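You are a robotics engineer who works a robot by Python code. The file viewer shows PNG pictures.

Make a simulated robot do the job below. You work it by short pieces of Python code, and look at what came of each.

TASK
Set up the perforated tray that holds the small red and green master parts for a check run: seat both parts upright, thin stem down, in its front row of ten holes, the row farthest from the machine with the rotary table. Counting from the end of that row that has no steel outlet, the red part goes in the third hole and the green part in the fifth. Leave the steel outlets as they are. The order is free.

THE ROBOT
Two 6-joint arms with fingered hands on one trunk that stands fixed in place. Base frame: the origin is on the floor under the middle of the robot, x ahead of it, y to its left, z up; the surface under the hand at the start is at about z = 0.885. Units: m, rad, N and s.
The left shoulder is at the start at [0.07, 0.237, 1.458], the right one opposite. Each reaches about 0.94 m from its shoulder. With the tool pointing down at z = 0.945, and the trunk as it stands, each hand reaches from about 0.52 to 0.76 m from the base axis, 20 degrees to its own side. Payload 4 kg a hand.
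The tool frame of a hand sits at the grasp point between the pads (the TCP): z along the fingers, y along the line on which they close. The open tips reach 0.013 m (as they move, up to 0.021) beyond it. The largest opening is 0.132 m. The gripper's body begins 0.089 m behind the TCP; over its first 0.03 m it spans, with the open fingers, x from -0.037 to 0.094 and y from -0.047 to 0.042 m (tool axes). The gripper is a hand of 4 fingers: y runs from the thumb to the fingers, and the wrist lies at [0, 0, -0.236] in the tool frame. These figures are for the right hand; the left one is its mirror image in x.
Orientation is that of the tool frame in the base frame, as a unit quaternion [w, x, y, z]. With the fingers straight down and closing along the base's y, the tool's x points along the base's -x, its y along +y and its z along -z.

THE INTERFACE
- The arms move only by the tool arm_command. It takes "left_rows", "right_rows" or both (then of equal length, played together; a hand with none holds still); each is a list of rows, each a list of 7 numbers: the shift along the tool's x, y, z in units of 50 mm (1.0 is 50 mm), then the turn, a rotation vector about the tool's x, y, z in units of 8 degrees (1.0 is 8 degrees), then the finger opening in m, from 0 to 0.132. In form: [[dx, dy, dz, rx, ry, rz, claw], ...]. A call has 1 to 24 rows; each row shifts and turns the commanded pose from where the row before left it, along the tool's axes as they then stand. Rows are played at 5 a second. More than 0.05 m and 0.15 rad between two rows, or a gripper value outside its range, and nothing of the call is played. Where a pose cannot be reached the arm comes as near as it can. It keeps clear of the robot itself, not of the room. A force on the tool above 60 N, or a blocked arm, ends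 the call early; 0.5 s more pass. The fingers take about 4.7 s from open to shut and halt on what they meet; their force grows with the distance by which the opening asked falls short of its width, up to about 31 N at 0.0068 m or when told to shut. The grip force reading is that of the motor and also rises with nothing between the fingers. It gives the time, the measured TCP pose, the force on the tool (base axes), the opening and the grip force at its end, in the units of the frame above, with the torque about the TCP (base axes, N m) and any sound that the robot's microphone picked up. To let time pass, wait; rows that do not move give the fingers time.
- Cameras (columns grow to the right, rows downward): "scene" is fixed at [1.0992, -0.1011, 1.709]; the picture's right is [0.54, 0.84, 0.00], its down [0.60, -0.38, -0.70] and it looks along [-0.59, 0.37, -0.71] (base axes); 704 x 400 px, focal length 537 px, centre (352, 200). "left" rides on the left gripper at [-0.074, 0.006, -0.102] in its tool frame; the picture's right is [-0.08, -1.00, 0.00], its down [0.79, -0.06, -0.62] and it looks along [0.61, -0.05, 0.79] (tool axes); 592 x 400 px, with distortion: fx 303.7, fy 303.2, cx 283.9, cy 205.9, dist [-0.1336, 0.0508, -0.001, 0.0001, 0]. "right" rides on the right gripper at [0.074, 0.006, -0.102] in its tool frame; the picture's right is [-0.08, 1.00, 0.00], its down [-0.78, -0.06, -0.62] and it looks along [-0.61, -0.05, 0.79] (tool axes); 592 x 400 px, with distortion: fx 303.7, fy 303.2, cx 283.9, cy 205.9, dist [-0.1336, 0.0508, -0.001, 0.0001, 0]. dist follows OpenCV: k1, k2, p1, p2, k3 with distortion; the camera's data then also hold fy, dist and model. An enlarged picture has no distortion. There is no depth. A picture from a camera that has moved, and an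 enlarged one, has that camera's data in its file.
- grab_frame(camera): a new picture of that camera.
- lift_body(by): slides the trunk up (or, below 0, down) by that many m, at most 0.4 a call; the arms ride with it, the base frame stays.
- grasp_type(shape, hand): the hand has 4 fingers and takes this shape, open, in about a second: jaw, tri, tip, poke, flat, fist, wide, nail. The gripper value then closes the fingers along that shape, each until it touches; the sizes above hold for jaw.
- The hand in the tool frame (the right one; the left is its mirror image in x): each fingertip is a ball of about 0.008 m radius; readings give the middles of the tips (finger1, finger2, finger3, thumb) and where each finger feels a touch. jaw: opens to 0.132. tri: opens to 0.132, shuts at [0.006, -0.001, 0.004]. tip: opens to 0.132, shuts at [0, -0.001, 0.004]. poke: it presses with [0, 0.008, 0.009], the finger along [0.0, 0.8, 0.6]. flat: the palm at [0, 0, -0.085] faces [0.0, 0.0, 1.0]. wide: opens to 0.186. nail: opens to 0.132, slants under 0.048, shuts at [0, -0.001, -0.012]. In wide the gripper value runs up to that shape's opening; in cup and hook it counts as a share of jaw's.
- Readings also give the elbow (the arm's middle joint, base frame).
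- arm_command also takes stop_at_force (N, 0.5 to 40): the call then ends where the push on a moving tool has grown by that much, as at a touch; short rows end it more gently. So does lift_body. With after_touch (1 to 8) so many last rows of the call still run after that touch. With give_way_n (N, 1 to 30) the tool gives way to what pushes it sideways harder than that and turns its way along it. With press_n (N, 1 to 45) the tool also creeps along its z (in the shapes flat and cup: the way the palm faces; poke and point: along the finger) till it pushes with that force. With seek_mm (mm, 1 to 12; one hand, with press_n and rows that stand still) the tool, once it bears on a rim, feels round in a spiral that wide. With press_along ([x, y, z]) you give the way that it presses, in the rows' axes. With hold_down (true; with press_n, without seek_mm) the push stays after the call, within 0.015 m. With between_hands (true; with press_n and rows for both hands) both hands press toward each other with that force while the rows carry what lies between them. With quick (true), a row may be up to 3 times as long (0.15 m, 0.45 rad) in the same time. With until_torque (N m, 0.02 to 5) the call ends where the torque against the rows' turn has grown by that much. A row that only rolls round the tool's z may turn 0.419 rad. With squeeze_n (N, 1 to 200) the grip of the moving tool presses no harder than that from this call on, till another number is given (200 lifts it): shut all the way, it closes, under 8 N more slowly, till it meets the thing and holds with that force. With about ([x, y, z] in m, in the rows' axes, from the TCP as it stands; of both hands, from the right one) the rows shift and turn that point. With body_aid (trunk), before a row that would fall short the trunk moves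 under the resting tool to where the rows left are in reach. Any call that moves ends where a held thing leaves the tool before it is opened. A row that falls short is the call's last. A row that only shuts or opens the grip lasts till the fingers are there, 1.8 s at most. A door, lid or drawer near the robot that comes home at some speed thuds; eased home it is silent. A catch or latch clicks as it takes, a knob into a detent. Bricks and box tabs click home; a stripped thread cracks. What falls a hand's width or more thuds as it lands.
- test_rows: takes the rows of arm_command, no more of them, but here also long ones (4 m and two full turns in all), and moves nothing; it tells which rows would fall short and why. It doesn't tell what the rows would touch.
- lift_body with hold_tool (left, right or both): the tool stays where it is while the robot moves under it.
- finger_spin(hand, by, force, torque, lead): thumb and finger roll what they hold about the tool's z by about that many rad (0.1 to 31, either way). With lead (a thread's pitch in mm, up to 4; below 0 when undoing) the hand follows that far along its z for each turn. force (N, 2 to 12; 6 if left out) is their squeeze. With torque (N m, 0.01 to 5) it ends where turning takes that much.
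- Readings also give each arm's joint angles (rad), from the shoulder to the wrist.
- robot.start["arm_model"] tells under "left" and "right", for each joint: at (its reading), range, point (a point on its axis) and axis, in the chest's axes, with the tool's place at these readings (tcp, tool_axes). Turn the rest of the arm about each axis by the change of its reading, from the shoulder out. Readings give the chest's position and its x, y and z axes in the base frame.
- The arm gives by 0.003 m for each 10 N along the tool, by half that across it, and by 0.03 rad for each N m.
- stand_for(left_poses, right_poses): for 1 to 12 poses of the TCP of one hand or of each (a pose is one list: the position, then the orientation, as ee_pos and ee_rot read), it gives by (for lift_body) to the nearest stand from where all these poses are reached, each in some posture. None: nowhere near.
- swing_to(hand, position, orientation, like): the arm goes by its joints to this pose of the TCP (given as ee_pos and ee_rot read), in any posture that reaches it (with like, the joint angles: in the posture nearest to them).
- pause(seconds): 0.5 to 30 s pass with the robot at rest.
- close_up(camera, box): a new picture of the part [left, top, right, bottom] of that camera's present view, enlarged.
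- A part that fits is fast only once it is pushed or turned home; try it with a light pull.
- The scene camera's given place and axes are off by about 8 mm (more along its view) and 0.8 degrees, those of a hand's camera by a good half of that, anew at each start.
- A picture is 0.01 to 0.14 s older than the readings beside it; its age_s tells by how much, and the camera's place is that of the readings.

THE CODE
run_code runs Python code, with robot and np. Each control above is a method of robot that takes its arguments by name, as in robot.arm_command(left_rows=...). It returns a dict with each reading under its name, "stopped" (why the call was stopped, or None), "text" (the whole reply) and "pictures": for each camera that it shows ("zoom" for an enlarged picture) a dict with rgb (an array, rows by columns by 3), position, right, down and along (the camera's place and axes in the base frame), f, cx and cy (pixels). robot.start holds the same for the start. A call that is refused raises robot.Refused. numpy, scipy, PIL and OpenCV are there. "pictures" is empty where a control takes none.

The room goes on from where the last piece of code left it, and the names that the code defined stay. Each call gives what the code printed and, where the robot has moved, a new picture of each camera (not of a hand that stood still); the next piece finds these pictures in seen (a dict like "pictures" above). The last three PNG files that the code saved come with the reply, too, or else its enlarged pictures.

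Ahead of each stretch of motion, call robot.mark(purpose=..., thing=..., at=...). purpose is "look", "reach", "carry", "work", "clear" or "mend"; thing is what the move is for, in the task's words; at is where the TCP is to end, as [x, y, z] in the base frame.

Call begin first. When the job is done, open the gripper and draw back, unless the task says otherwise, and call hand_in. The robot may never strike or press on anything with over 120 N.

Request:
begin()

```text
The code runs in /workdir/runs/start0.
time: 0.0
left_ee_pos: [0.514, 0.4238, 1.2705]
left_ee_rot: [0.0, 0.0, 1.0, 0.0]
left_ft_force: [-0.4, 0.9, 0.2]
left_moment: [0.04, 0.01, 0.01]
left_gripper_width: 0.1319
left_gripper_force: 0.0
left_shape: jaw
left_fingertips: [[-0.0225, 0.074, 0.0055], [0.0, 0.0741, 0.0053], [0.0234, 0.0736, 0.0043], [0.0001, -0.076, 0.0041]]
left_joint angles: [-0.48, 2.498, 0.0, 1.801, 2.403, -0.913, 1.744]
left_elbow: [0.2312, 0.4512, 1.6955]
right_ee_pos: [0.6639, -0.064, 1.1405]
right_ee_rot: [0.001, 0.0, 1.0, 0.0]
right_ft_force: [-0.2, 1.2, 0.2]
right_moment: [0.01, 0.01, -0.02]
right_gripper_width: 0.1317
right_gripper_force: 0.2
right_shape: jaw
right_fingertips: [[0.0225, 0.0737, 0.0049], [0.0002, 0.0748, 0.0045], [-0.023, 0.075, 0.0049], [-0.0003, -0.0751, 0.0041]]
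right_joint angles: [0.853, -0.333, 0.0, 1.143, -0.239, -2.011, -1.419]
right_elbow: [0.3471, -0.1188, 1.2587]
trunk travel left (down, up): [-0.94, 0.0]
chest position: [0.0003, -0.0008, 1.4575]
chest axes: [[1.0, -0.0001, -0.0004], [0.0001, 1.0, -0.0001], [0.0004, 0.0001, 1.0]]
at 0 s; pictures: scene, right, left
```

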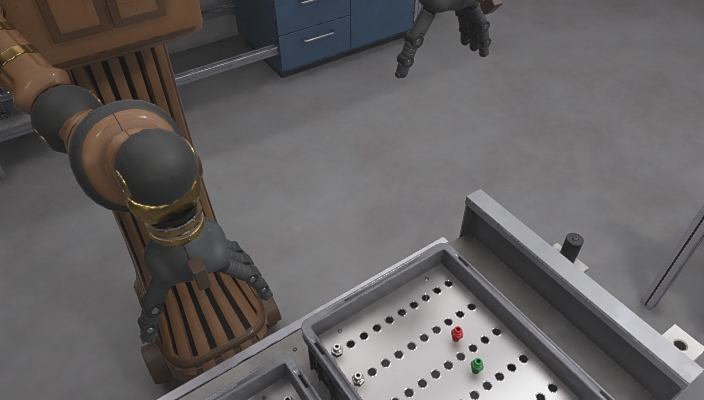

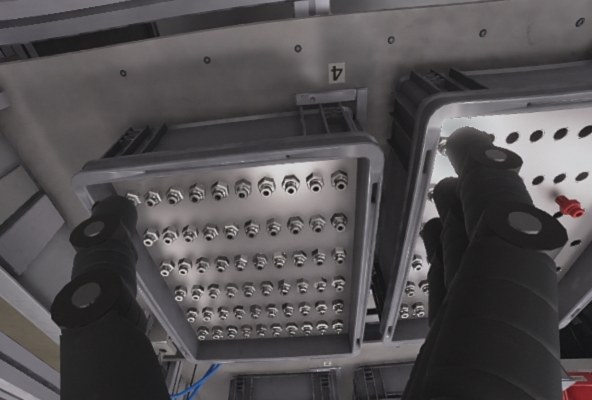

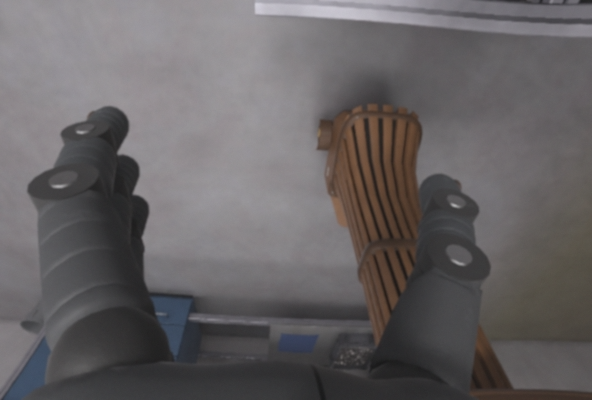

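```python
from PIL import Image
import cv2
def save(p,name): Image.fromarray(p['rgb']).save(name)
S=robot.start
for k,p in S['pictures'].items():
    print(k,{a:(np.round(b,4).tolist() if a not in('rgb','model') else getattr(b,'shape',b)) for a,b in p.items()})
print(S['arm_model'])
r=robot.close_up(camera='scene',box=[290,220,610,400]); z1=r['pictures']['zoom']; save(z1,'z1.png'); print(r['text'])
print({a:(np.round(b,4).tolist() if a not in('rgb','model') else getattr(b,'shape',b)) for a,b in z1.items()})
r=robot.close_up(camera='scene',box=[420,315,520,385]); z2=r['pictures']['zoom']; save(z2,'z2.png')
r=robot.close_up(camera='right',box=[392,60,592,360]); z3=r['pictures']['zoom']; save(z3,'z3.png')
```

```text
scene {'position': [1.0992, -0.1011, 1.709], 'right': [0.5352, 0.8447, 0.0], 'down': [0.6036, -0.3824, -0.6996], 'along': [-0.591, 0.3744, -0.7145], 'f': 537.3, 'cx': 352.0, 'cy': 200.0, 'age_s': 0.068, 'rgb': (400, 704, 3)}
right {'position': [0.5898, -0.0587, 1.2415], 'right': [0.0781, 0.997, -0.0001], 'down': [0.7839, -0.0612, 0.6178], 'along': [0.6159, -0.0483, -0.7863], 'f': 303.7, 'cx': 283.9, 'cy': 205.9, 'fy': 303.2, 'dist': [-0.1336, 0.0508, -0.001, 0.0001, 0.0], 'model': 'radial', 'age_s': 0.03, 'rgb': (400, 592, 3)}
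left {'position': [0.5887, 0.4304, 1.3709], 'right': [0.0764, -0.997, 0.001], 'down': [-0.7857, -0.0597, 0.6157], 'along': [-0.6139, -0.0477, -0.7879], 'f': 303.7, 'cx': 283.9, 'cy': 205.9, 'fy': 303.2, 'dist': [-0.1336, 0.0508, -0.001, 0.0001, 0.0], 'model': 'radial', 'age_s': 0.035, 'rgb': (400, 592, 3)}
{'left': {'at': [-0.47979, 2.49757, 0.0, 1.80083, 2.40332, -0.91211, 1.74428], 'range': [[-1.15192, 2.96706], [-0.40143, 2.56563], [0.0, 0.0], [0.03491, 2.51327], [-2.86234, 2.86234], [-2.00713, 2.00713], [-3.00197, 3.00197]], 'point': [[0.0695, 0.1636, 0.0003], [0.0695, 0.2365, 0.0003], [0.1091, 0.3011, 0.0766], [0.2294, 0.4517, 0.2402], [0.3322, 0.455, 0.1917], [0.5134, 0.4232, 0.0498], [0.5134, 0.4232, -0.0052]], 'axis': [[0.0, -1.0, -0.0001], [0.8872, 0.0001, -0.4613], [0.0, 0.0, 0.0], [-0.277, 0.7998, -0.5326], [-0.7798, 0.1368, 0.6109], [-0.1729, -0.9849, -0.0002], [-0.0014, 0.0, 1.0]], 'slides': [False, False, False, False, False, False, False], 'tcp': [0.5137, 0.4232, -0.1865], 'tool_axes': [[-1.0, 0.0003, -0.0014], [0.0003, 1.0, 0.0], [0.0014, 0.0, -1.0]]}, 'right': {'at': [0.85312, -0.33266, 0.0, 1.14249, -0.23963, -2.00992, -1.41983], 'range': [[-1.15192, 2.96706], [-0.40143, 2.56563], [0.0, 0.0], [0.03491, 2.51327], [-2.86234, 2.86234], [-2.00713, 2.00713], [-3.00197, 3.00197]], 'point': [[0.0695, -0.164, 0.0003], [0.0695, -0.2369, 0.0003], [0.146, -0.2018, -0.0666], [0.3453, -0.1198, -0.1989], [0.4547, -0.0957, -0.1796], [0.6623, -0.0642, -0.0803], [0.6625, -0.0642, -0.1353]], 'axis': [[0.0, -1.0, -0.0001], [-0.6574, 0.0001, -0.7535], [0.0, 0.0, 0.0], [0.2461, -0.9451, -0.2149], [0.8938, 0.1356, 0.4274], [0.1501, -0.9887, -0.0003], [0.0024, 0.0006, -1.0]], 'slides': [False, False, False, False, False, False, False], 'tcp': [0.6629, -0.0641, -0.3167], 'tool_axes':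 [[-1.0, 0.0004, -0.0024], [0.0004, 1.0, 0.0006], [0.0024, 0.0006, -1.0]]}}
2.20 times; it has an f, cx and cy of its own
{'position': [1.0992, -0.1011, 1.709], 'right': [0.5352, 0.8447, 0.0], 'down': [0.6036, -0.3824, -0.6996], 'along': [-0.591, 0.3744, -0.7145], 'f': 1182.1, 'cx': 136.4, 'cy': -40.0, 'age_s': 0.068, 'rgb': (400, 704, 3)}
at 0 s; pictures: z1.png, z2.png, z3.png
```

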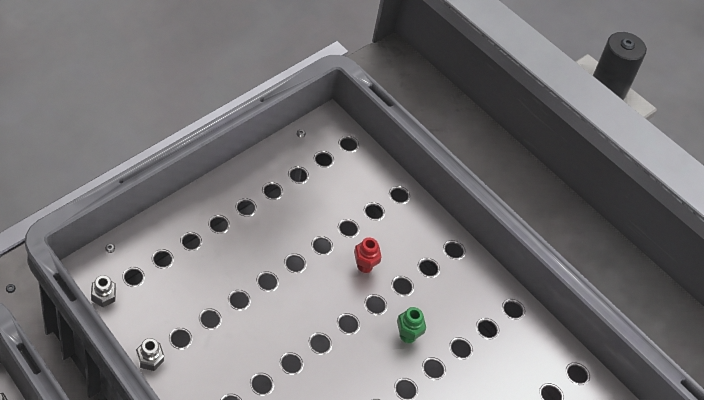

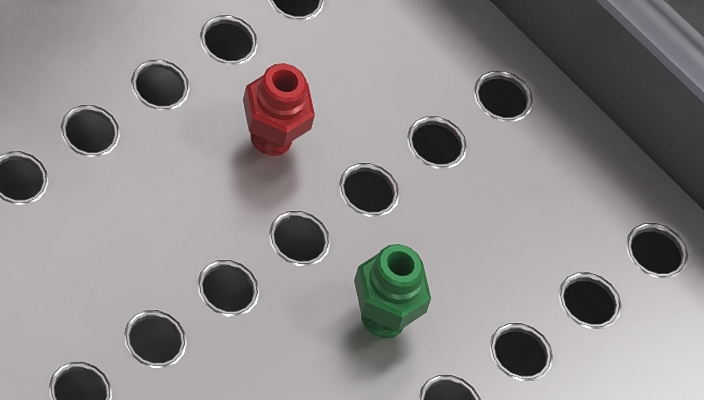

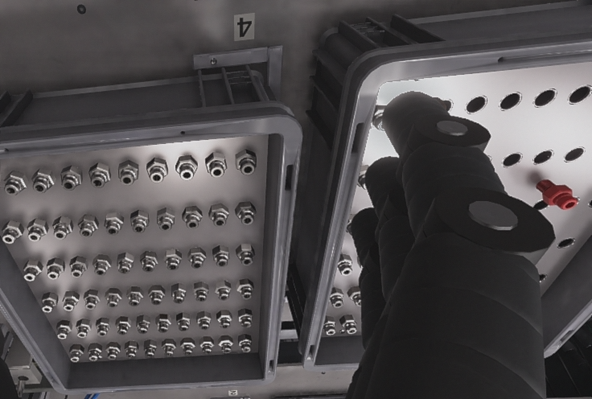

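```python
r=robot.close_up(camera='right',box=[530,175,592,235]); z4=r['pictures']['zoom']; save(z4,'z4.png'); print(r['text'])
r=robot.close_up(camera='scene',box=[315,330,395,395]); z5=r['pictures']['zoom']; save(z5,'z5.png')
r=robot.close_up(camera='right',box=[150,280,592,400]); z6=r['pictures']['zoom']; save(z6,'z6.png')
```

```text
6.05 times; it has an f, cx and cy of its own
at 0 s; pictures: z4.png, z5.png, z6.png
```

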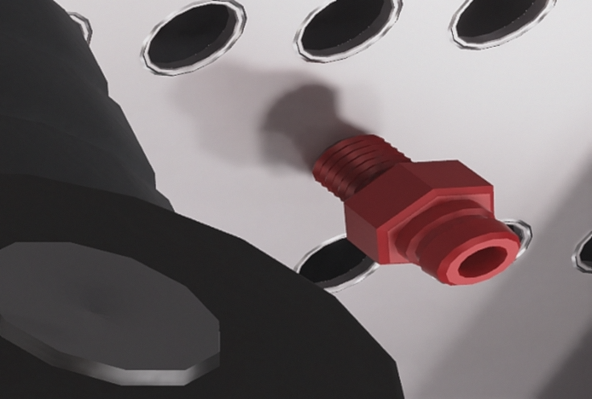

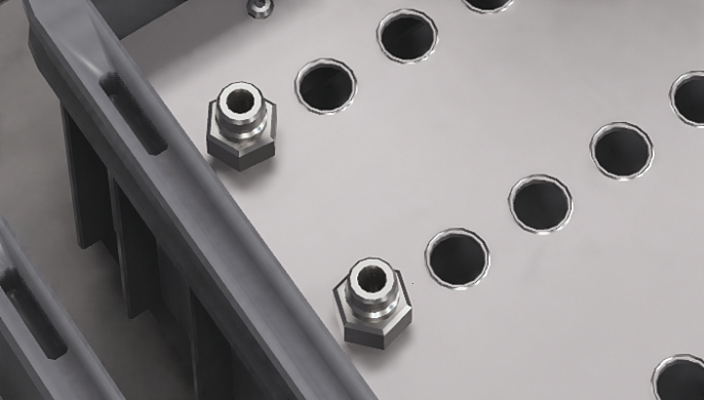

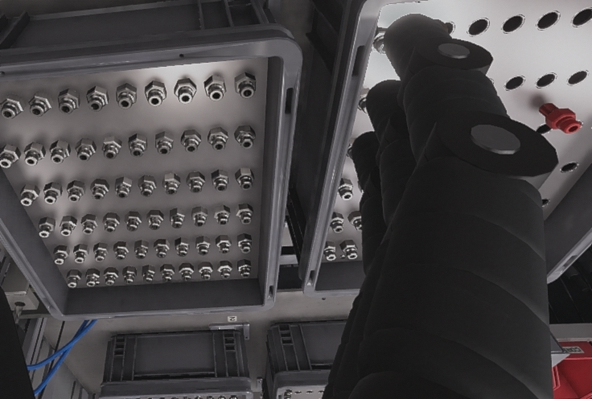

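```python
def ray(p,u,v):
    if 'dist' in p and p.get('dist') is not None and np.any(p['dist']):
        K=np.array([[p['f'],0,p['cx']],[0,p.get('fy',p['f']),p['cy']],[0,0,1]])
        x,y=cv2.undistortPoints(np.array([[[u,v]]],float),K,np.array(p['dist'],float))[0,0]
    else:
        x=(u-p['cx'])/p['f']; y=(v-p['cy'])/p.get('fy',p['f'])
    d=np.array(p['along'])+x*np.array(p['right'])+y*np.array(p['down'])
    return np.array(p['position'],float),d/np.linalg.norm(d)
def onz(p,u,v,z):
    o,d=ray(p,u,v); return o+d*(z-o[2])/d[2]
def tri(*rs):
    A=np.zeros((3,3));b=np.zeros(3)
    for o,d in rs:
        M=np.eye(3)-np.outer(d,d);A+=M;b+=M@o
    X=np.linalg.solve(A,b)
    return X,[float(np.linalg.norm(np.cross(X-o,d))) for o,d in rs]
def proj(p,X):
    X=np.atleast_2d(X)-np.array(p['position'])
    c=np.stack([X@np.array(p['right']),X@np.array(p['down']),X@np.array(p['along'])],1)
    K=np.array([[p['f'],0,p['cx']],[0,p.get('fy',p['f']),p['cy']],[0,0,1]])
    d=np.array(p['dist'],float) if p.get('dist') is not None else np.zeros(5)
    return cv2.projectPoints(c,np.zeros(3),np.zeros(3),K,d)[0][:,0]
np.set_printoptions(precision=4,suppress=True)
print({a:b for a,b in z4.items() if a!='rgb'})
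print('red top',tri(ray(z2,285,80),ray(z4,484,259)))
for n,(a,b) in enumerate([((246,207),(580,94)),((219,224),(545,97)),((191,241),(511,101)),((163,258),(476,104))]):
    for sh in [(a)]:
        print(tri(ray(z1,*a),ray(z3,*b)))
H=[(348,144),(323,159),(298,174),(272,190),(246,207),(219,224),(191,241),(163,258),(133,276)]
for h in H: print(h,tri(ray(z1,*h),ray(z3,580,94)))
im=Image.fromarray(S['pictures']['right']['rgb']).rotate(180).resize((1184,800),Image.LANCZOS); im.save('a.png')
r=robot.close_up(camera='right',box=[0,260,200,400]); save(r['pictures']['zoom'],'b.png')
r=robot.close_up(camera='scene',box=[504,180,704,400]); save(r['pictures']['zoom'],'c.png')
```

```text
{'position': array([ 0.5898, -0.0587,  1.2415]), 'right': array([ 0.0781,  0.997 , -0.0001]), 'down': array([ 0.7839, -0.0612,  0.6178]), 'along': array([ 0.6159, -0.0483, -0.7863]), 'f': 1837.8, 'cx': -1470.1, 'cy': 202.8, 'age_s': 0.03}
red top (array([0.8226, 0.2646, 0.9942]), [0.0014778109286365262, 0.0014778109286364056])
(array([0.7332, 0.2306, 0.9673]), [0.011139603087780203, 0.011139603087780059])
(array([0.7341, 0.2063, 0.9661]), [0.011160174391813221, 0.01116017439181325])
(array([0.7353, 0.1814, 0.9662]), [0.011197787490566205, 0.011197787490566288])
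(array([0.7362, 0.1571, 0.9648]), [0.010593447036021579, 0.010593447036021449])
(348, 144) (array([0.7421, 0.3071, 0.9418]), [0.024926374449775905, 0.024926374449775898])
(323, 159) (array([0.7395, 0.2885, 0.9472]), [0.015900971378370942, 0.015900971378370796])
(298, 174) (array([0.7371, 0.2698, 0.9534]), [0.007087112298932903, 0.007087112298933159])
(272, 190) (array([0.7349, 0.2502, 0.9602]), [0.001982015058981099, 0.001982015058981119])
(246, 207) (array([0.7332, 0.2306, 0.9673]), [0.011139603087780203, 0.011139603087780059])
(219, 224) (array([0.7314, 0.2103, 0.9754]), [0.020145310423110525, 0.020145310423110466])
(191, 241) (array([0.7295, 0.1896, 0.9846]), [0.028971470429067645, 0.028971470429067826])
(163, 258) (array([0.7279, 0.1692, 0.9941]), [0.03749112314170057, 0.037491123141700514])
(133, 276) (array([0.7262, 0.1478, 1.0047]), [0.0462115263042595, 0.04621152630425935])
at 0 s; pictures: a.png, b.png, c.png
```

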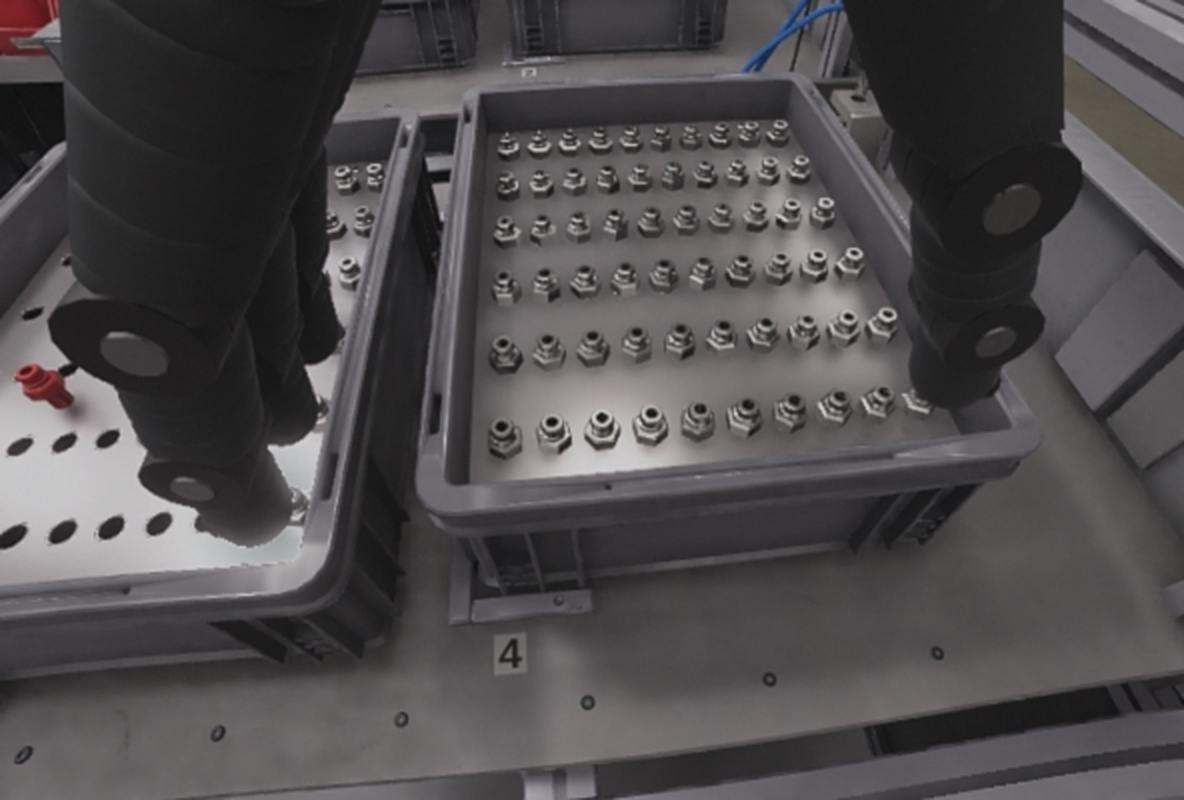

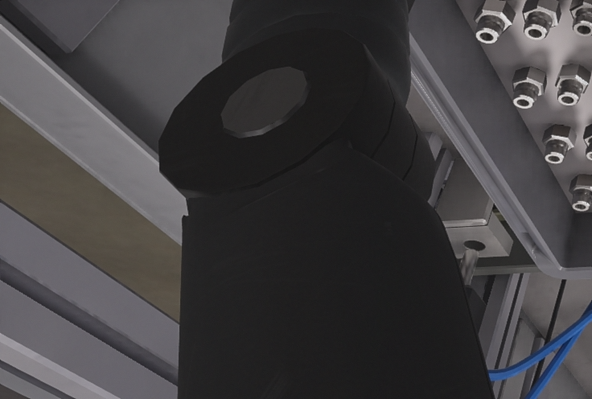

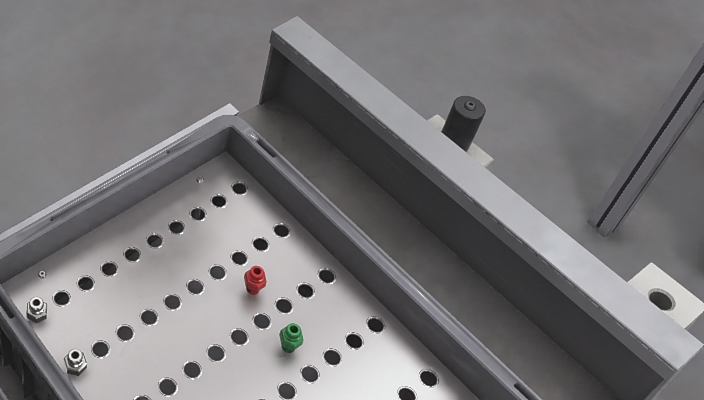

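```python
def zoom(cam,u,v,k=6,name=None):
    W,Hh=(704,400) if cam=='scene' else (592,400)
    w,h=W/k,Hh/k
    l=min(max(u-w/2,0),W-w); t=min(max(v-h/2,0),Hh-h)
    p=robot.close_up(camera=cam,box=[l,t,l+w,t+h])['pictures']['zoom']
    if name: save(p,name)
    return p
def crop(p,box,k,name,grid=True):
    im=Image.fromarray(p['rgb'] if isinstance(p,dict) else p).crop(box); im=im.resize((im.width*k,im.height*k),Image.BICUBIC); im.save(name); return im
zr=zoom('scene',457,334,6); zg=zoom('scene',477,366,6)
print(zr['f'],zr['cx'],zr['cy'],zg['cx'],zg['cy'])
crop(zr,(282,130,422,270),6,'a.png'); crop(zg,(282,130,422,270),6,'b.png'); crop(z4,(290,110,550,310),4,'c.png')
```

```text
3222.0 -277.6 -603.5 -397.6 -795.4
at 0 s; pictures: a.png, b.png, c.png
```

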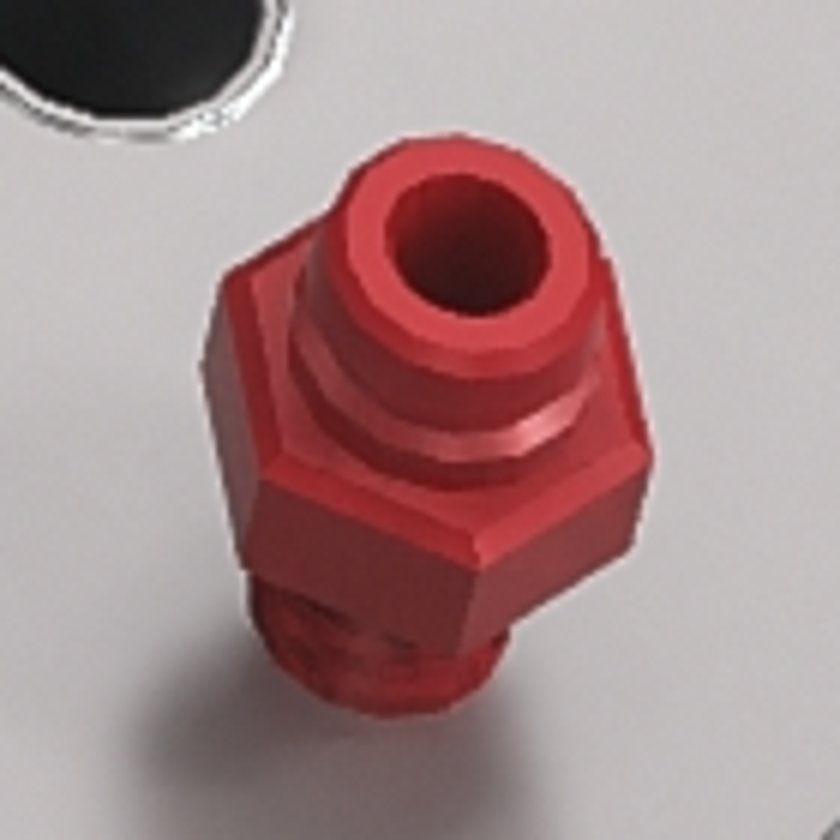

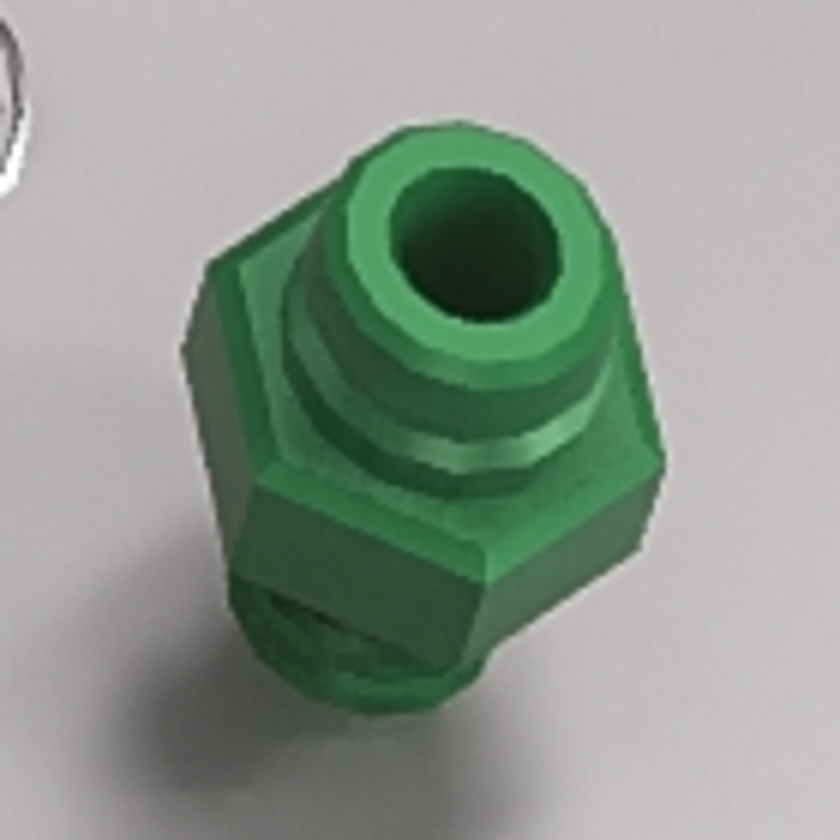

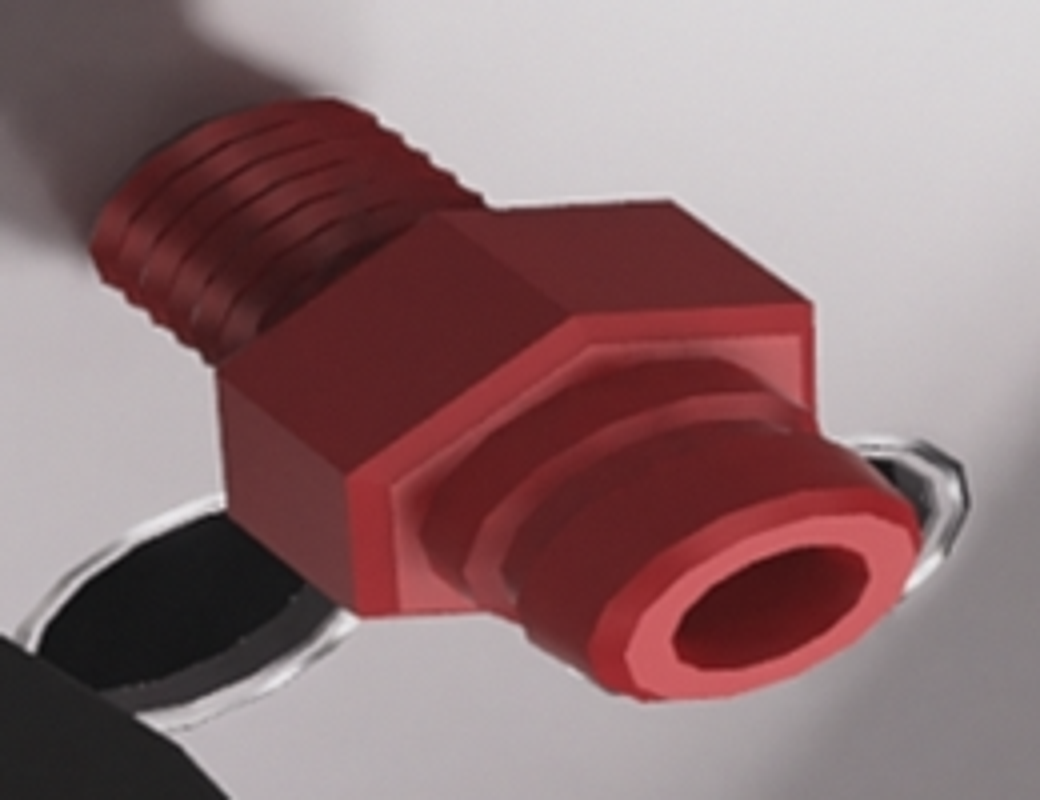

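```python
from scipy import ndimage as ndi, optimize as opt
from scipy.spatial.transform import Rotation as Rot
def rectify(p,c,z,half=0.014,res=0.0001):
    n=int(round(2*half/res))+1
    g=np.linspace(-half,half,n)
    X,Y=np.meshgrid(g,g,indexing='ij')
    P=np.stack([X.ravel()+c[0],Y.ravel()+c[1],np.full(X.size,z)],1)
    uv=proj(p,P).astype(np.float32)
    return cv2.remap(p['rgb'],uv[:,0].reshape(n,n),uv[:,1].reshape(n,n),cv2.INTER_CUBIC),g
def findhole(p,c,z):
    c=np.array(c[:2],float)
    im,g=rectify(p,c,z); gr=im.astype(float).mean(2)
    m=gr<0.45*np.median(gr[gr>np.percentile(gr,40)]); m=ndi.binary_opening(m,iterations=8)
    lab,n=ndi.label(m)
    if n==0: return None
    cs=np.array(ndi.center_of_mass(m,lab,range(1,n+1))); i=np.argmin(np.linalg.norm(cs-140,axis=1))
    c=c+(cs[i]-140)*1e-4
    im,g=rectify(p,c,z); gr=ndi.gaussian_filter(im.astype(float).mean(2),1.0)
    th=np.linspace(0,2*np.pi,120,endpoint=False); rr=np.arange(45,90,0.5)
    prof=ndi.map_coordinates(gr,[140+np.outer(np.cos(th),rr),140+np.outer(np.sin(th),rr)],order=1)
    bg=np.median(prof[:,-1])
    pts=[]
    for t,pr in zip(th,prof):
        k=np.argmax(pr>0.75*bg)
        if k>0: pts.append([rr[k]*np.cos(t),rr[k]*np.sin(t)])
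    pts=np.array(pts)
    if len(pts)<40: return None
    s=opt.least_squares(lambda q:np.linalg.norm(pts-q[:2],axis=1)-q[2],[0,0,65],loss='soft_l1',f_scale=1.0)
    cc=c+s.x[:2]*1e-4
    vis=im.copy(); cv2.circle(vis,(int(round(140+s.x[1])),int(round(140+s.x[0]))),int(round(s.x[2])),(255,0,0),1)
    return np.array([*cc,z]),s.x[2]*1e-4,np.median(np.abs(s.fun)),vis
Z0=0.96
A=onz(z1,348,144,Z0); B=onz(z1,133,276,Z0); C=onz(z1,399,194,Z0); D=onz(z1,454,249,Z0);E=onz(z1,513,309,Z0)
print(A,B,C,D,E,np.linalg.norm(A-B)/8,np.linalg.norm(A-C),np.linalg.norm(D-C),np.linalg.norm(D-E))
obs=[];vis=[]
sc=S['pictures']['scene']
for i in range(5):
    for j in range(9):
        X=A+(E-A)/3*i+(B-A)/8*j
        u,v=proj(sc,X)[0]
        if v>392: continue
        p=zoom('scene',u,v,6); f=findhole(p,X,Z0)
        if f is None: continue
        print(i,j,f[0],round(f[1],5),round(f[2],2)); vis.append(cv2.resize(f[3],(140,140)))
        obs.append(('scene',i,j,f[0]))
rc=S['pictures']['right']
for i,js in ((0,(3,4,5,6)),(1,(3,4,5)),(3,(2,))):
    for j in js:
        X=A+(E-A)/3*i+(B-A)/8*j
        u,v=proj(rc,X)[0]
        p=zoom('right',u,v,5); f=findhole(p,X,Z0)
        if f is None: continue
        print('R',i,j,(u,v),f[0],round(f[1],5),round(f[2],2)); vis.append(cv2.resize(f[3],(140,140)))
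        obs.append(('right',i,j,f[0]))
while len(vis)%8: vis.append(np.zeros_like(vis[0]))
Image.fromarray(np.vstack([np.hstack(vis[k:k+8]) for k in range(0,len(vis),8)])).save('a.png')
```

```text
[0.7342 0.3229 0.96  ] [0.741 0.123 0.96 ] [0.7896 0.326  0.96  ] [0.8458 0.3285 0.96  ] [0.9022 0.3304 0.96  ] 0.02499654559928563 0.05544205416170442 0.05625260700278596 0.056441069664903205
0 0 [0.7343 0.3234 0.96  ] 0.00669 0.78
0 1 [0.7353 0.2982 0.96  ] 0.0067 0.63
0 2 [0.7362 0.2732 0.96  ] 0.00668 0.53
0 3 [0.7372 0.2481 0.96  ] 0.00667 0.58
0 4 [0.7381 0.2231 0.96  ] 0.00666 0.56
0 5 [0.739  0.1981 0.96  ] 0.00666 0.66
0 6 [0.7399 0.173  0.96  ] 0.0067 0.52
0 7 [0.7408 0.148  0.96  ] 0.00672 0.64
0 8 [0.7417 0.1229 0.96  ] 0.00675 0.48
1 0 [0.7903 0.3257 0.96  ] 0.00675 0.67
1 1 [0.7912 0.3006 0.96  ] 0.00675 0.47
1 2 [0.7921 0.2755 0.96  ] 0.00675 0.5
1 3 [0.793  0.2505 0.96  ] 0.00675 0.37
1 4 [0.794  0.2254 0.96  ] 0.00675 0.47
1 5 [0.7949 0.2003 0.96  ] 0.00675 0.46
1 6 [0.7958 0.1753 0.96  ] 0.00675 0.5
1 7 [0.7967 0.1502 0.96  ] 0.00676 0.46
1 8 [0.7976 0.1251 0.96  ] 0.00677 0.45
2 0 [0.8463 0.3281 0.96  ] 0.00676 0.58
2 1 [0.8473 0.3029 0.96  ] 0.00675 0.5
2 2 [0.8482 0.2779 0.96  ] 0.00676 0.52
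2 3 [0.8491 0.2528 0.96  ] 0.00676 0.46
2 4 [0.85   0.2277 0.96  ] 0.00676 0.42
2 5 [0.8509 0.2026 0.96  ] 0.00676 0.4
2 6 [0.8518 0.1775 0.96  ] 0.00676 0.42
3 0 [0.9025 0.3305 0.96  ] 0.00677 0.45
3 1 [0.9034 0.3053 0.96  ] 0.00678 0.39
3 2 [0.9043 0.2802 0.96  ] 0.00677 0.4
3 3 [0.9052 0.2551 0.96  ] 0.00678 0.39
4 0 [0.9587 0.3329 0.96  ] 0.0068 0.33
R 0 4 (np.float64(556.5349312742354), np.float64(135.49813600056405)) [0.7359 0.2264 0.96  ] 0.00718 0.46
R 0 5 (np.float64(533.6853385686511), np.float64(137.50195977220142)) [0.7368 0.1999 0.96  ] 0.00718 0.35
R 0 6 (np.float64(511.2154807901641), np.float64(139.37785282418622)) [0.7375 0.1734 0.96  ] 0.00718 0.33
R 1 3 (np.float64(556.7854939006837), np.float64(177.23536434738048)) [0.7947 0.2548 0.96  ] 0.00715 0.51
R 1 4 (np.float64(536.3229630454915), np.float64(179.07430930625134)) [0.7955 0.2283 0.96  ] 0.00716 0.49
at 0 s; pictures: a.png
```

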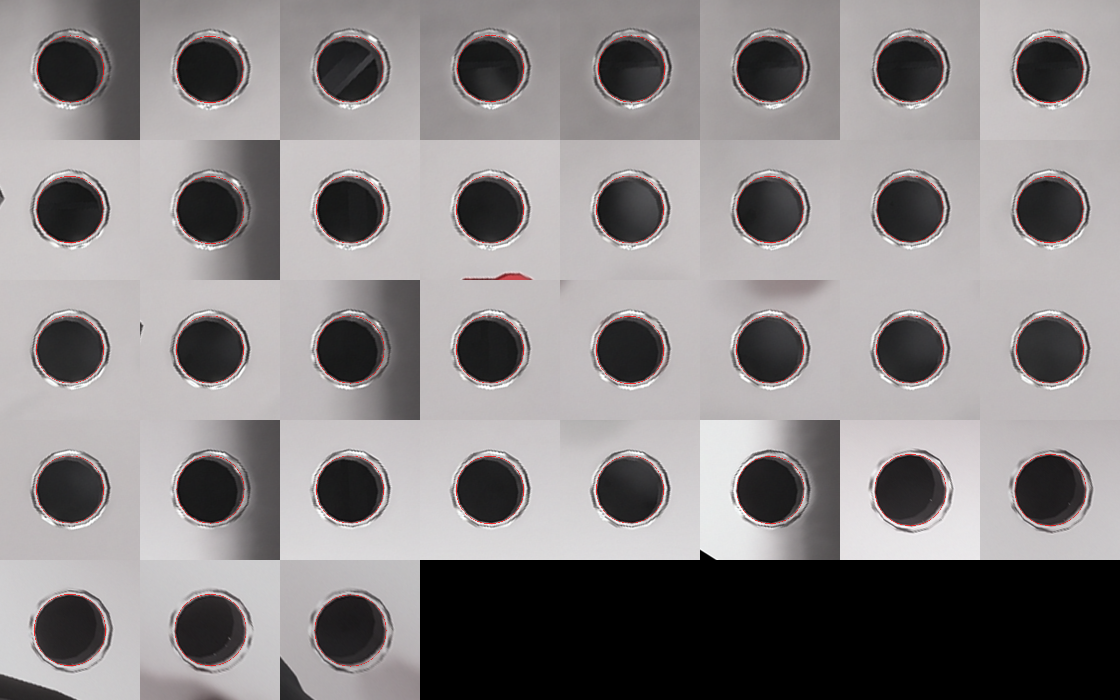

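```python
def camR(p): 
    M=np.stack([p['right'],p['down'],p['along']],1).astype(float); U,_,V=np.linalg.svd(M); return U@V
def nrm(p,X):
    c=camR(p).T@(np.array(X)-np.array(p['position'])); return c[:2]/c[2]
def px2n(p,u,v):
    o,d=ray(p,u,v); return nrm(p,o+d)
OB=[]  # cam, pos, R, kind, key, normalized xy
for cam,i,j,X in obs:
    p=S['pictures'][cam]; OB.append((cam,np.array(p['position']),camR(p),'hole',(i,j),nrm(p,X)))
OB.append(('scene',np.array(sc['position']),camR(sc),'top','red',px2n(zr,282+467/6-.5,130+243/6-.5)))
OB.append(('scene',np.array(sc['position']),camR(sc),'top','green',px2n(zg,282+475/6-.5,130+243/6-.5)))
OB.append(('right',np.array(rc['position']),camR(rc),'top','red',px2n(z4,290+771/4-.5,110+607/4-.5)))
CI={'scene':0,'right':6,'left':12}
def holeX(q,i,j):
    x,y,z,a,pi,pj=q[18:24]
    return np.array([x+i*pi*np.cos(a)+j*pj*np.sin(a), y+i*pi*np.sin(a)-j*pj*np.cos(a), z])
def ptX(q,kind,key):
    if kind=='hole': return holeX(q,*key)
    k=24 if key=='red' else 26
    return np.array([q[k],q[k+1],q[20]+q[28]])
def corr(q,cam,o,R):
    k=CI[cam]; return o+R@q[k:k+3], R@Rot.from_rotvec(q[k+3:k+6]).as_matrix()
def res(q):
    r=[]
    for cam,o,R,kind,key,n in OB:
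        o2,R2=corr(q,cam,o,R); c=R2.T@(ptX(q,kind,key)-o2)
        r+=list((c[:2]/c[2]-n)*c[2]/0.0001)
    r+=list(q[0:3]/np.array([.005,.005,.008]))+list(q[3:6]/0.008)
    for k in (6,12): r+=list(q[k:k+3]/0.003)+list(q[k+3:k+6]/0.005)
    return np.array(r)
q0=np.r_[np.zeros(18),0.734,0.323,0.96,0.04,0.056,0.025,0.82,0.265,0.87,0.26,0.032]
s=opt.least_squares(res,q0,x_scale=0.001); q=s.x
sd=np.sqrt(np.diag(np.linalg.inv(s.jac.T@s.jac)))
print(q[:18].reshape(3,6)); print(q[18:]); print(sd[18:]); print(s.cost)
# arm model
AM=S['arm_model']['left']; chest=np.array(S['chest position']) if 'chest position' in S else None
print([k for k in S.keys()])
```

```text
[[-0.0083 -0.0046 -0.0069  0.0085 -0.0053  0.007 ]
 [ 0.0024  0.0003  0.0026  0.0007  0.0021 -0.0034]
 [ 0.     -0.     -0.     -0.     -0.     -0.    ]]
[0.7246 0.3119 0.9746 0.0342 0.056  0.0249 0.8123 0.2537 0.8684 0.2439
 0.0296]
[0.0032 0.0051 0.0049 0.0041 0.0007 0.0003 0.0035 0.0044 0.0039 0.0044
 0.0004]
5.359088642471469
['stopped', 'text', 'time', 'left_ee_pos', 'left_ee_rot', 'left_ft_force', 'left_moment', 'left_gripper_width', 'left_gripper_force', 'left_shape', 'left_fingertips', 'left_joint angles', 'left_elbow', 'right_ee_pos', 'right_ee_rot', 'right_ft_force', 'right_moment', 'right_gripper_width', 'right_gripper_force', 'right_shape', 'right_fingertips', 'right_joint angles', 'right_elbow', 'trunk travel left (down, up)', 'chest position', 'chest axes', 'pictures', 'arm_model']
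at 0 s; pictures: none, as the robot has not moved
```

```python
def fixp(p,cam,q_=None):
    q_=q if q_ is None else q_
    o,R=corr(q_,cam,np.array(p['position']),camR(p)); p2=dict(p); p2.update(position=o,right=R[:,0],down=R[:,1],along=R[:,2]); return p2
zr2=fixp(zr,'scene'); zg2=fixp(zg,'scene'); z42=fixp(z4,'right')
def hexfit(key,items):
    c=ptX(q,'top',key)
    def f(w):
        r=[]
        for p,uv,lev in items:
            P=np.array([[c[0]+w[0]*np.cos(w[1]+k*np.pi/3),c[1]+w[0]*np.sin(w[1]+k*np.pi/3),q[20]+w[2+lev]] for k in range(6)])
            d=proj(p,P)-uv; r+=list(d[np.argmin(np.linalg.norm(d,axis=1))])
        return r
    b=min((opt.least_squares(f,[0.0098,a,0.012,0.019],x_scale=[.001,.1,.001,.001]) for a in np.linspace(0,1,6)),key=lambda s:s.cost)
    print(key,b.x,np.degrees(b.x[1])%60,b.cost)
cs=lambda u,v:np.array([282+u/6-.5,130+v/6-.5]); cr=lambda u,v:np.array([290+u/4-.5,110+v/4-.5])
hexfit('red',[(zr2,cs(*a),1) for a in [(265,478),(480,567),(652,455),(222,275)]]+[(zr2,cs(*a),0) for a in [(243,567),(458,655),(632,548),(203,365)]]+[(z42,cr(*a),1) for a in [(573,317),(346,478),(812,302),(358,615)]]+[(z42,cr(*a),0) for a in [(438,212),(218,370),(670,200)]])
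hexfit('green',[(zg2,cs(*a),1) for a in [(260,487),(487,582),(665,462),(208,265)]]+[(zg2,cs(*a),0) for a in [(230,575),(457,670),(640,548),(183,348)]])
print('stem',np.linalg.norm(onz(zr2,*cs(250,600),q[20]+.002)-onz(zr2,*cs(510,625),q[20]+.002)),'boss',np.linalg.norm(onz(zr2,*cs(318,270),q[20]+.027)-onz(zr2,*cs(602,290),q[20]+.027)))
z1f=fixp(z1,'scene'); z3f=fixp(z3,'right')
print('rim mark',tri(ray(z1f,121,181),ray(z3f,503,60)))
for a in [(28,240),(120,172),(330,55),(52,245),(335,70),(360,62),(600,340),(620,320)]: print(a,onz(z1f,*a,1.005))
chest=np.array(S['chest position'])
def FK(j,dz=0,pts=False):
    R=np.eye(3);t=np.zeros(3);P=[]
    for k in range(7):
        p=np.array(AM['point'][k]); P.append(R@p+t+chest+[0,0,dz])
        Rk=Rot.from_rotvec(np.array(AM['axis'][k])*(j[k]-AM['at'][k])).as_matrix()
        t=R@(p-Rk@p)+t; R=R@Rk
    o=(R@np.array(AM['tcp'])+t+chest+[0,0,dz], R@np.array(AM['tool_axes']).T)
    return o+(np.array(P),) if pts else o
RG=np.array(AM['range']); idx=[0,1,3,4,5,6]
def IK(pos,Rt,j0,dz=0):
    def f(x):
        j=np.zeros(7); j[idx]=x; p,R=FK(j,dz)
        return np.r_[p-pos,0.2*Rot.from_matrix(Rt@R.T).as_rotvec()]
    s=opt.least_squares(f,np.clip(np.array(j0)[idx],RG[idx,0]+1e-3,RG[idx,1]-1e-3),bounds=(RG[idx,0],RG[idx,1]),max_nfev=60)
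    j=np.zeros(7); j[idx]=s.x; return j,np.linalg.norm(s.fun)
RD=np.diag([-1.,1,-1])
def ori(tilt,yaw=0): return Rot.from_euler('z',yaw,degrees=True).as_matrix()@Rot.from_euler('y',-tilt,degrees=True).as_matrix()@RD
def quat(R): x=Rot.from_matrix(R).as_quat(); return [x[3],x[0],x[1],x[2]]
print(ori(30)[:,2])
for t in (10,15,20,25,30,35,40,45):
    out=[]
    for P in ([0.812,0.254,1.0],[0.868,0.244,1.0]):
        r=robot.stand_for(left_poses=[P+quat(ori(t)),[P[0],P[1],1.04]+quat(ori(t)),[0.727,0.26,0.99]+quat(ori(t)),[0.728,0.21,0.99]+quat(ori(t))]); out.append(r['text'])
    print(t,out)
```

```text
red [0.0096 0.5293 0.0127 0.0199] 30.3249781406779 1.5738659657456937
green [0.0096 0.5343 0.0126 0.0198] 30.610579116123386 1.0951934725304129
stem 0.011038949995762243 boss 0.011819248419159182
rim mark (array([0.6812, 0.1346, 1.0128]), [0.0004440408454869566, 0.00044404084548696417])
(28, 240) [0.6832 0.0575 1.005 ]
(120, 172) [0.6699 0.1404 1.005 ]
(330, 55) [0.6658 0.3373 1.005 ]
(52, 245) [0.6956 0.0695 1.005 ]
(335, 70) [0.6798 0.3309 1.005 ]
(360, 62) [0.684  0.3524 1.005 ]
(600, 340) [0.9463 0.3313 1.005 ]
(620, 320) [0.9437 0.3528 1.005 ]
[ 0.5    0.    -0.866]
10 ['by: None', 'by: None']
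15 ['by: None', 'by: None']
20 ['by: -0.2', 'by: None']
25 ['by: -0.2', 'by: None']
30 ['by: -0.2', 'by: None']
35 ['by: -0.2', 'by: -0.2']
40 ['by: -0.2', 'by: -0.2']
45 ['by: -0.2', 'by: -0.2']
at 0 s; pictures: scene
```

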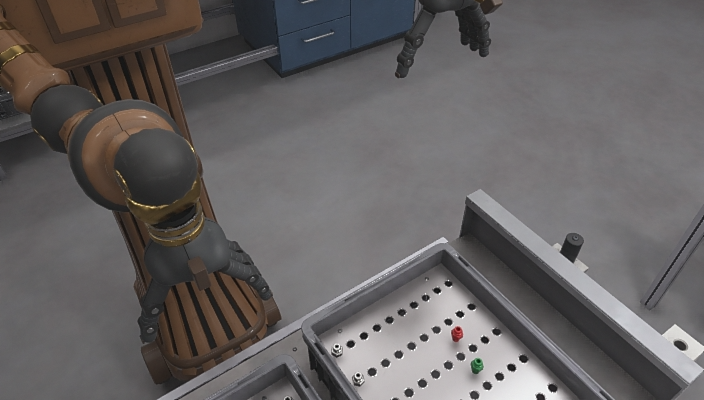

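```python
j0=np.array(S['left_joint angles'])
_,_,P=FK(j0,pts=True); print(P)
for e in (0.035,0.2,0.4,0.6,0.8,1.0):
    j=j0.copy(); j[3]=e; P=FK(j,pts=True)[2]; print(e,np.linalg.norm(P[5]-P[1]))
def track(j,pA,RA,pB,RB,dz,n=10):
    rv=Rot.from_matrix(RB@RA.T).as_rotvec(); worst=0
    for k in range(1,n+1):
        j,e=IK(pA+(pB-pA)*k/n,Rot.from_rotvec(rv*k/n).as_matrix()@RA,j,dz); worst=max(worst,e)
    return j,e,worst
G=np.array([0.868,0.244,1.003]); Rd=np.array([0.812,0.254,1.003]); H5=np.array([0.728,0.212,0.99]);H3=np.array([0.726,0.262,0.99])
for dz in (0,-0.08,-0.2,-0.28):
    p0,R0=FK(j0,dz)
    for t in (30,35,40,45,50):
        j,e,w=track(j0,p0,R0,G,ori(t),dz,6)
        j2,e2,w2=track(j,G,ori(t),H5,ori(t),dz,3)
        print(dz,t,np.round(j,2),round(e,4),round(w,4),'|',np.round(j2,2),round(e2,4))
```

```text
[[0.0698 0.1628 1.4578]
 [0.0698 0.2357 1.4578]
 [0.1094 0.3003 1.5341]
 [0.2298 0.4508 1.6977]
 [0.3326 0.4541 1.6492]
 [0.5137 0.4223 1.5072]
 [0.5137 0.4223 1.4522]]
0.035 0.7010685539355189
0.2 0.7028277447559641
0.4 0.6985549230716315
0.6 0.6873059014031154
0.8 0.6691932869050123
1.0 0.644398423586803
0 30 [-1.15  2.57  0.    1.51  1.68  0.5   2.46] 0.2578 0.2578 | [-1.15  2.57  0.    1.73  1.92  0.51  2.16] 0.1951
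0 35 [-1.15  2.57  0.    1.52  1.75  0.52  2.37] 0.2546 0.2546 | [-1.15  2.57  0.    1.75  1.99  0.54  2.06] 0.1923
0 40 [-1.15  2.57  0.    1.53  1.82  0.54  2.28] 0.252 0.252 | [-1.15  2.57  0.    1.76  2.05  0.57  1.98] 0.1903
0 45 [-1.15  2.57  0.    1.55  1.88  0.57  2.2 ] 0.2502 0.2502 | [-1.15  2.57  0.    1.78  2.11  0.61  1.91] 0.1892
0 50 [-1.15  2.57  0.    1.56  1.93  0.59  2.13] 0.2491 0.2491 | [-1.15  2.57  0.    1.79  2.15  0.65  1.85] 0.1891
-0.08 30 [-1.12  2.57  0.    1.47  1.59  0.55  2.56] 0.233 0.233 | [-1.04  2.57  0.    1.78  1.91  0.47  2.18] 0.1719
-0.08 35 [-1.13  2.57  0.    1.48  1.67  0.57  2.46] 0.2286 0.2286 | [-1.06  2.57  0.    1.79  2.    0.52  2.07] 0.1679
-0.08 40 [-1.14  2.57  0.    1.49  1.74  0.6   2.36] 0.2248 0.2248 | [-1.07  2.57  0.    1.8   2.06  0.58  1.97] 0.1645
-0.08 45 [-1.15  2.57  0.    1.49  1.81  0.63  2.28] 0.2216 0.2216 | [-1.08  2.57  0.    1.81  2.11  0.64  1.9 ] 0.1619
-0.08 50 [-1.15  2.57  0.    1.5   1.87  0.67  2.2 ] 0.2191 0.2191 | [-1.1   2.57  0.    1.81  2.15  0.7   1.84] 0.16
-0.2 30 [-0.92  2.57  0.    1.54  1.46  0.46  2.71] 0.2114 0.2114 | [-0.79  2.57  0.    1.88  1.85  0.32  2.29] 0.151
-0.2 35 [-0.93  2.57  0.    1.55  1.58  0.48  2.57] 0.2058 0.2058 | [-0.81  2.57  0.    1.89  2.01  0.37  2.1 ] 0.1458
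-0.2 40 [-0.94  2.57  0.    1.56  1.68  0.51  2.44] 0.2009 0.2009 | [-0.82  2.57  0.    1.91  2.12  0.44  1.96] 0.1412
-0.2 45 [-0.95  2.57  0.    1.57  1.77  0.54  2.33] 0.1965 0.1965 | [-0.83  2.57  0.    1.92  2.2   0.5   1.86] 0.1372
-0.2 50 [-0.96  2.57  0.    1.58  1.85  0.58  2.23] 0.1928 0.1928 | [-0.85  2.57  0.    1.94  2.25  0.58  1.78] 0.134
-0.28 30 [-0.79  2.57  0.    1.57  1.32  0.42  2.87] 0.2048 0.2048 | [-0.63  2.57  0.    1.91  1.62  0.23  2.55] 0.1453
-0.28 35 [-0.8   2.57  0.    1.58  1.46  0.43  2.71] 0.1986 0.1986 | [-0.64  2.57  0.    1.93  1.9   0.27  2.25] 0.1393
-0.28 40 [-0.8   2.57  0.    1.59  1.59  0.45  2.55] 0.1928 0.1928 | [-0.65  2.57  0.    1.95  2.09  0.33  2.03] 0.1339
-0.28 45 [-0.81  2.57  0.    1.61  1.71  0.48  2.42] 0.1877 0.1877 | [-0.66  2.57  0.    1.97  2.21  0.4   1.88] 0.1291
-0.28 50 [-0.82  2.57  0.    1.62  1.8   0.52  2.3 ] 0.1832 0.1832 | [-0.68  2.57  0.    1.99  2.29  0.47  1.77] 0.125
at 0 s; pictures: none, as the robot has not moved
```

```python
rng=np.random.default_rng(0)
def allIK(pos,Rt,dz,n=25):
    sols=[]
    for k in range(n):
        j,e=IK(pos,Rt,rng.uniform(RG[:,0],RG[:,1]),dz)
        if e<5e-4 and not any(np.abs(j-s).max()<0.05 for s in sols): sols.append(j)
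    return sols
for dz,t in ((0,50),(0,55),(-0.08,40),(-0.08,45),(-0.2,35)):
    print(dz,t)
    for j in allIK(G,ori(t),dz):
        j2,e2,w2=track(j,G,ori(t),H5,ori(t),dz,4)
        print('  ',np.round(j,2),FK(j,dz,True)[2][3],'|',np.round(j2,2),round(w2,4),FK(j2,dz,True)[2][3])
```

```text
0 50
   [ 0.82  0.01  0.    0.6   0.02 -0.55  1.55] [0.3539 0.2402 1.2372] | [ 0.3  -0.05  0.    1.41 -0.06 -0.84  1.58] 0.0 [0.2044 0.2165 1.1247]
0 55
   [ 0.77  0.01  0.    0.65  0.03 -0.46  1.55] [0.3418 0.2403 1.2223] | [ 0.26 -0.05  0.    1.42 -0.06 -0.72  1.58] 0.0 [0.1914 0.2164 1.1198]
-0.08 40
   [ 0.92  0.01  0.    0.75  0.02 -0.96  1.56] [0.3731 0.2404 1.1843] | [ 0.44 -0.06  0.    1.53 -0.06 -1.27  1.57] 0.0 [0.2493 0.2146 1.0667]
-0.08 45
   [ 0.84  0.01  0.    0.84  0.02 -0.9   1.56] [0.3579 0.2406 1.1624] | [ 0.38 -0.06  0.    1.57 -0.06 -1.17  1.57] 0.0 [0.2326 0.2139 1.0577]
-0.2 35
   [ 1.07  0.01  0.    0.83  0.01 -1.29  1.56] [0.3995 0.2406 1.1139] | [ 0.64 -0.06  0.    1.62 -0.06 -1.65  1.57] 0.0 [0.3091 0.213  0.9901]
at 0 s; pictures: none, as the robot has not moved
```

```python
zh=zoom('scene',207,285,3,'a.png'); zl=zoom('scene',448,40,4.5,'b.png'); zc=zoom('scene',440,272,5,'c.png')
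for p in (zh,zl,zc): print(p['f'],p['cx'],p['cy'])
```

```text
1611.1 786.8 -54.9
2417.6 -79.9 899.9
2686.5 -88.0 -160.0
at 0 s; pictures: a.png, b.png, c.png
```

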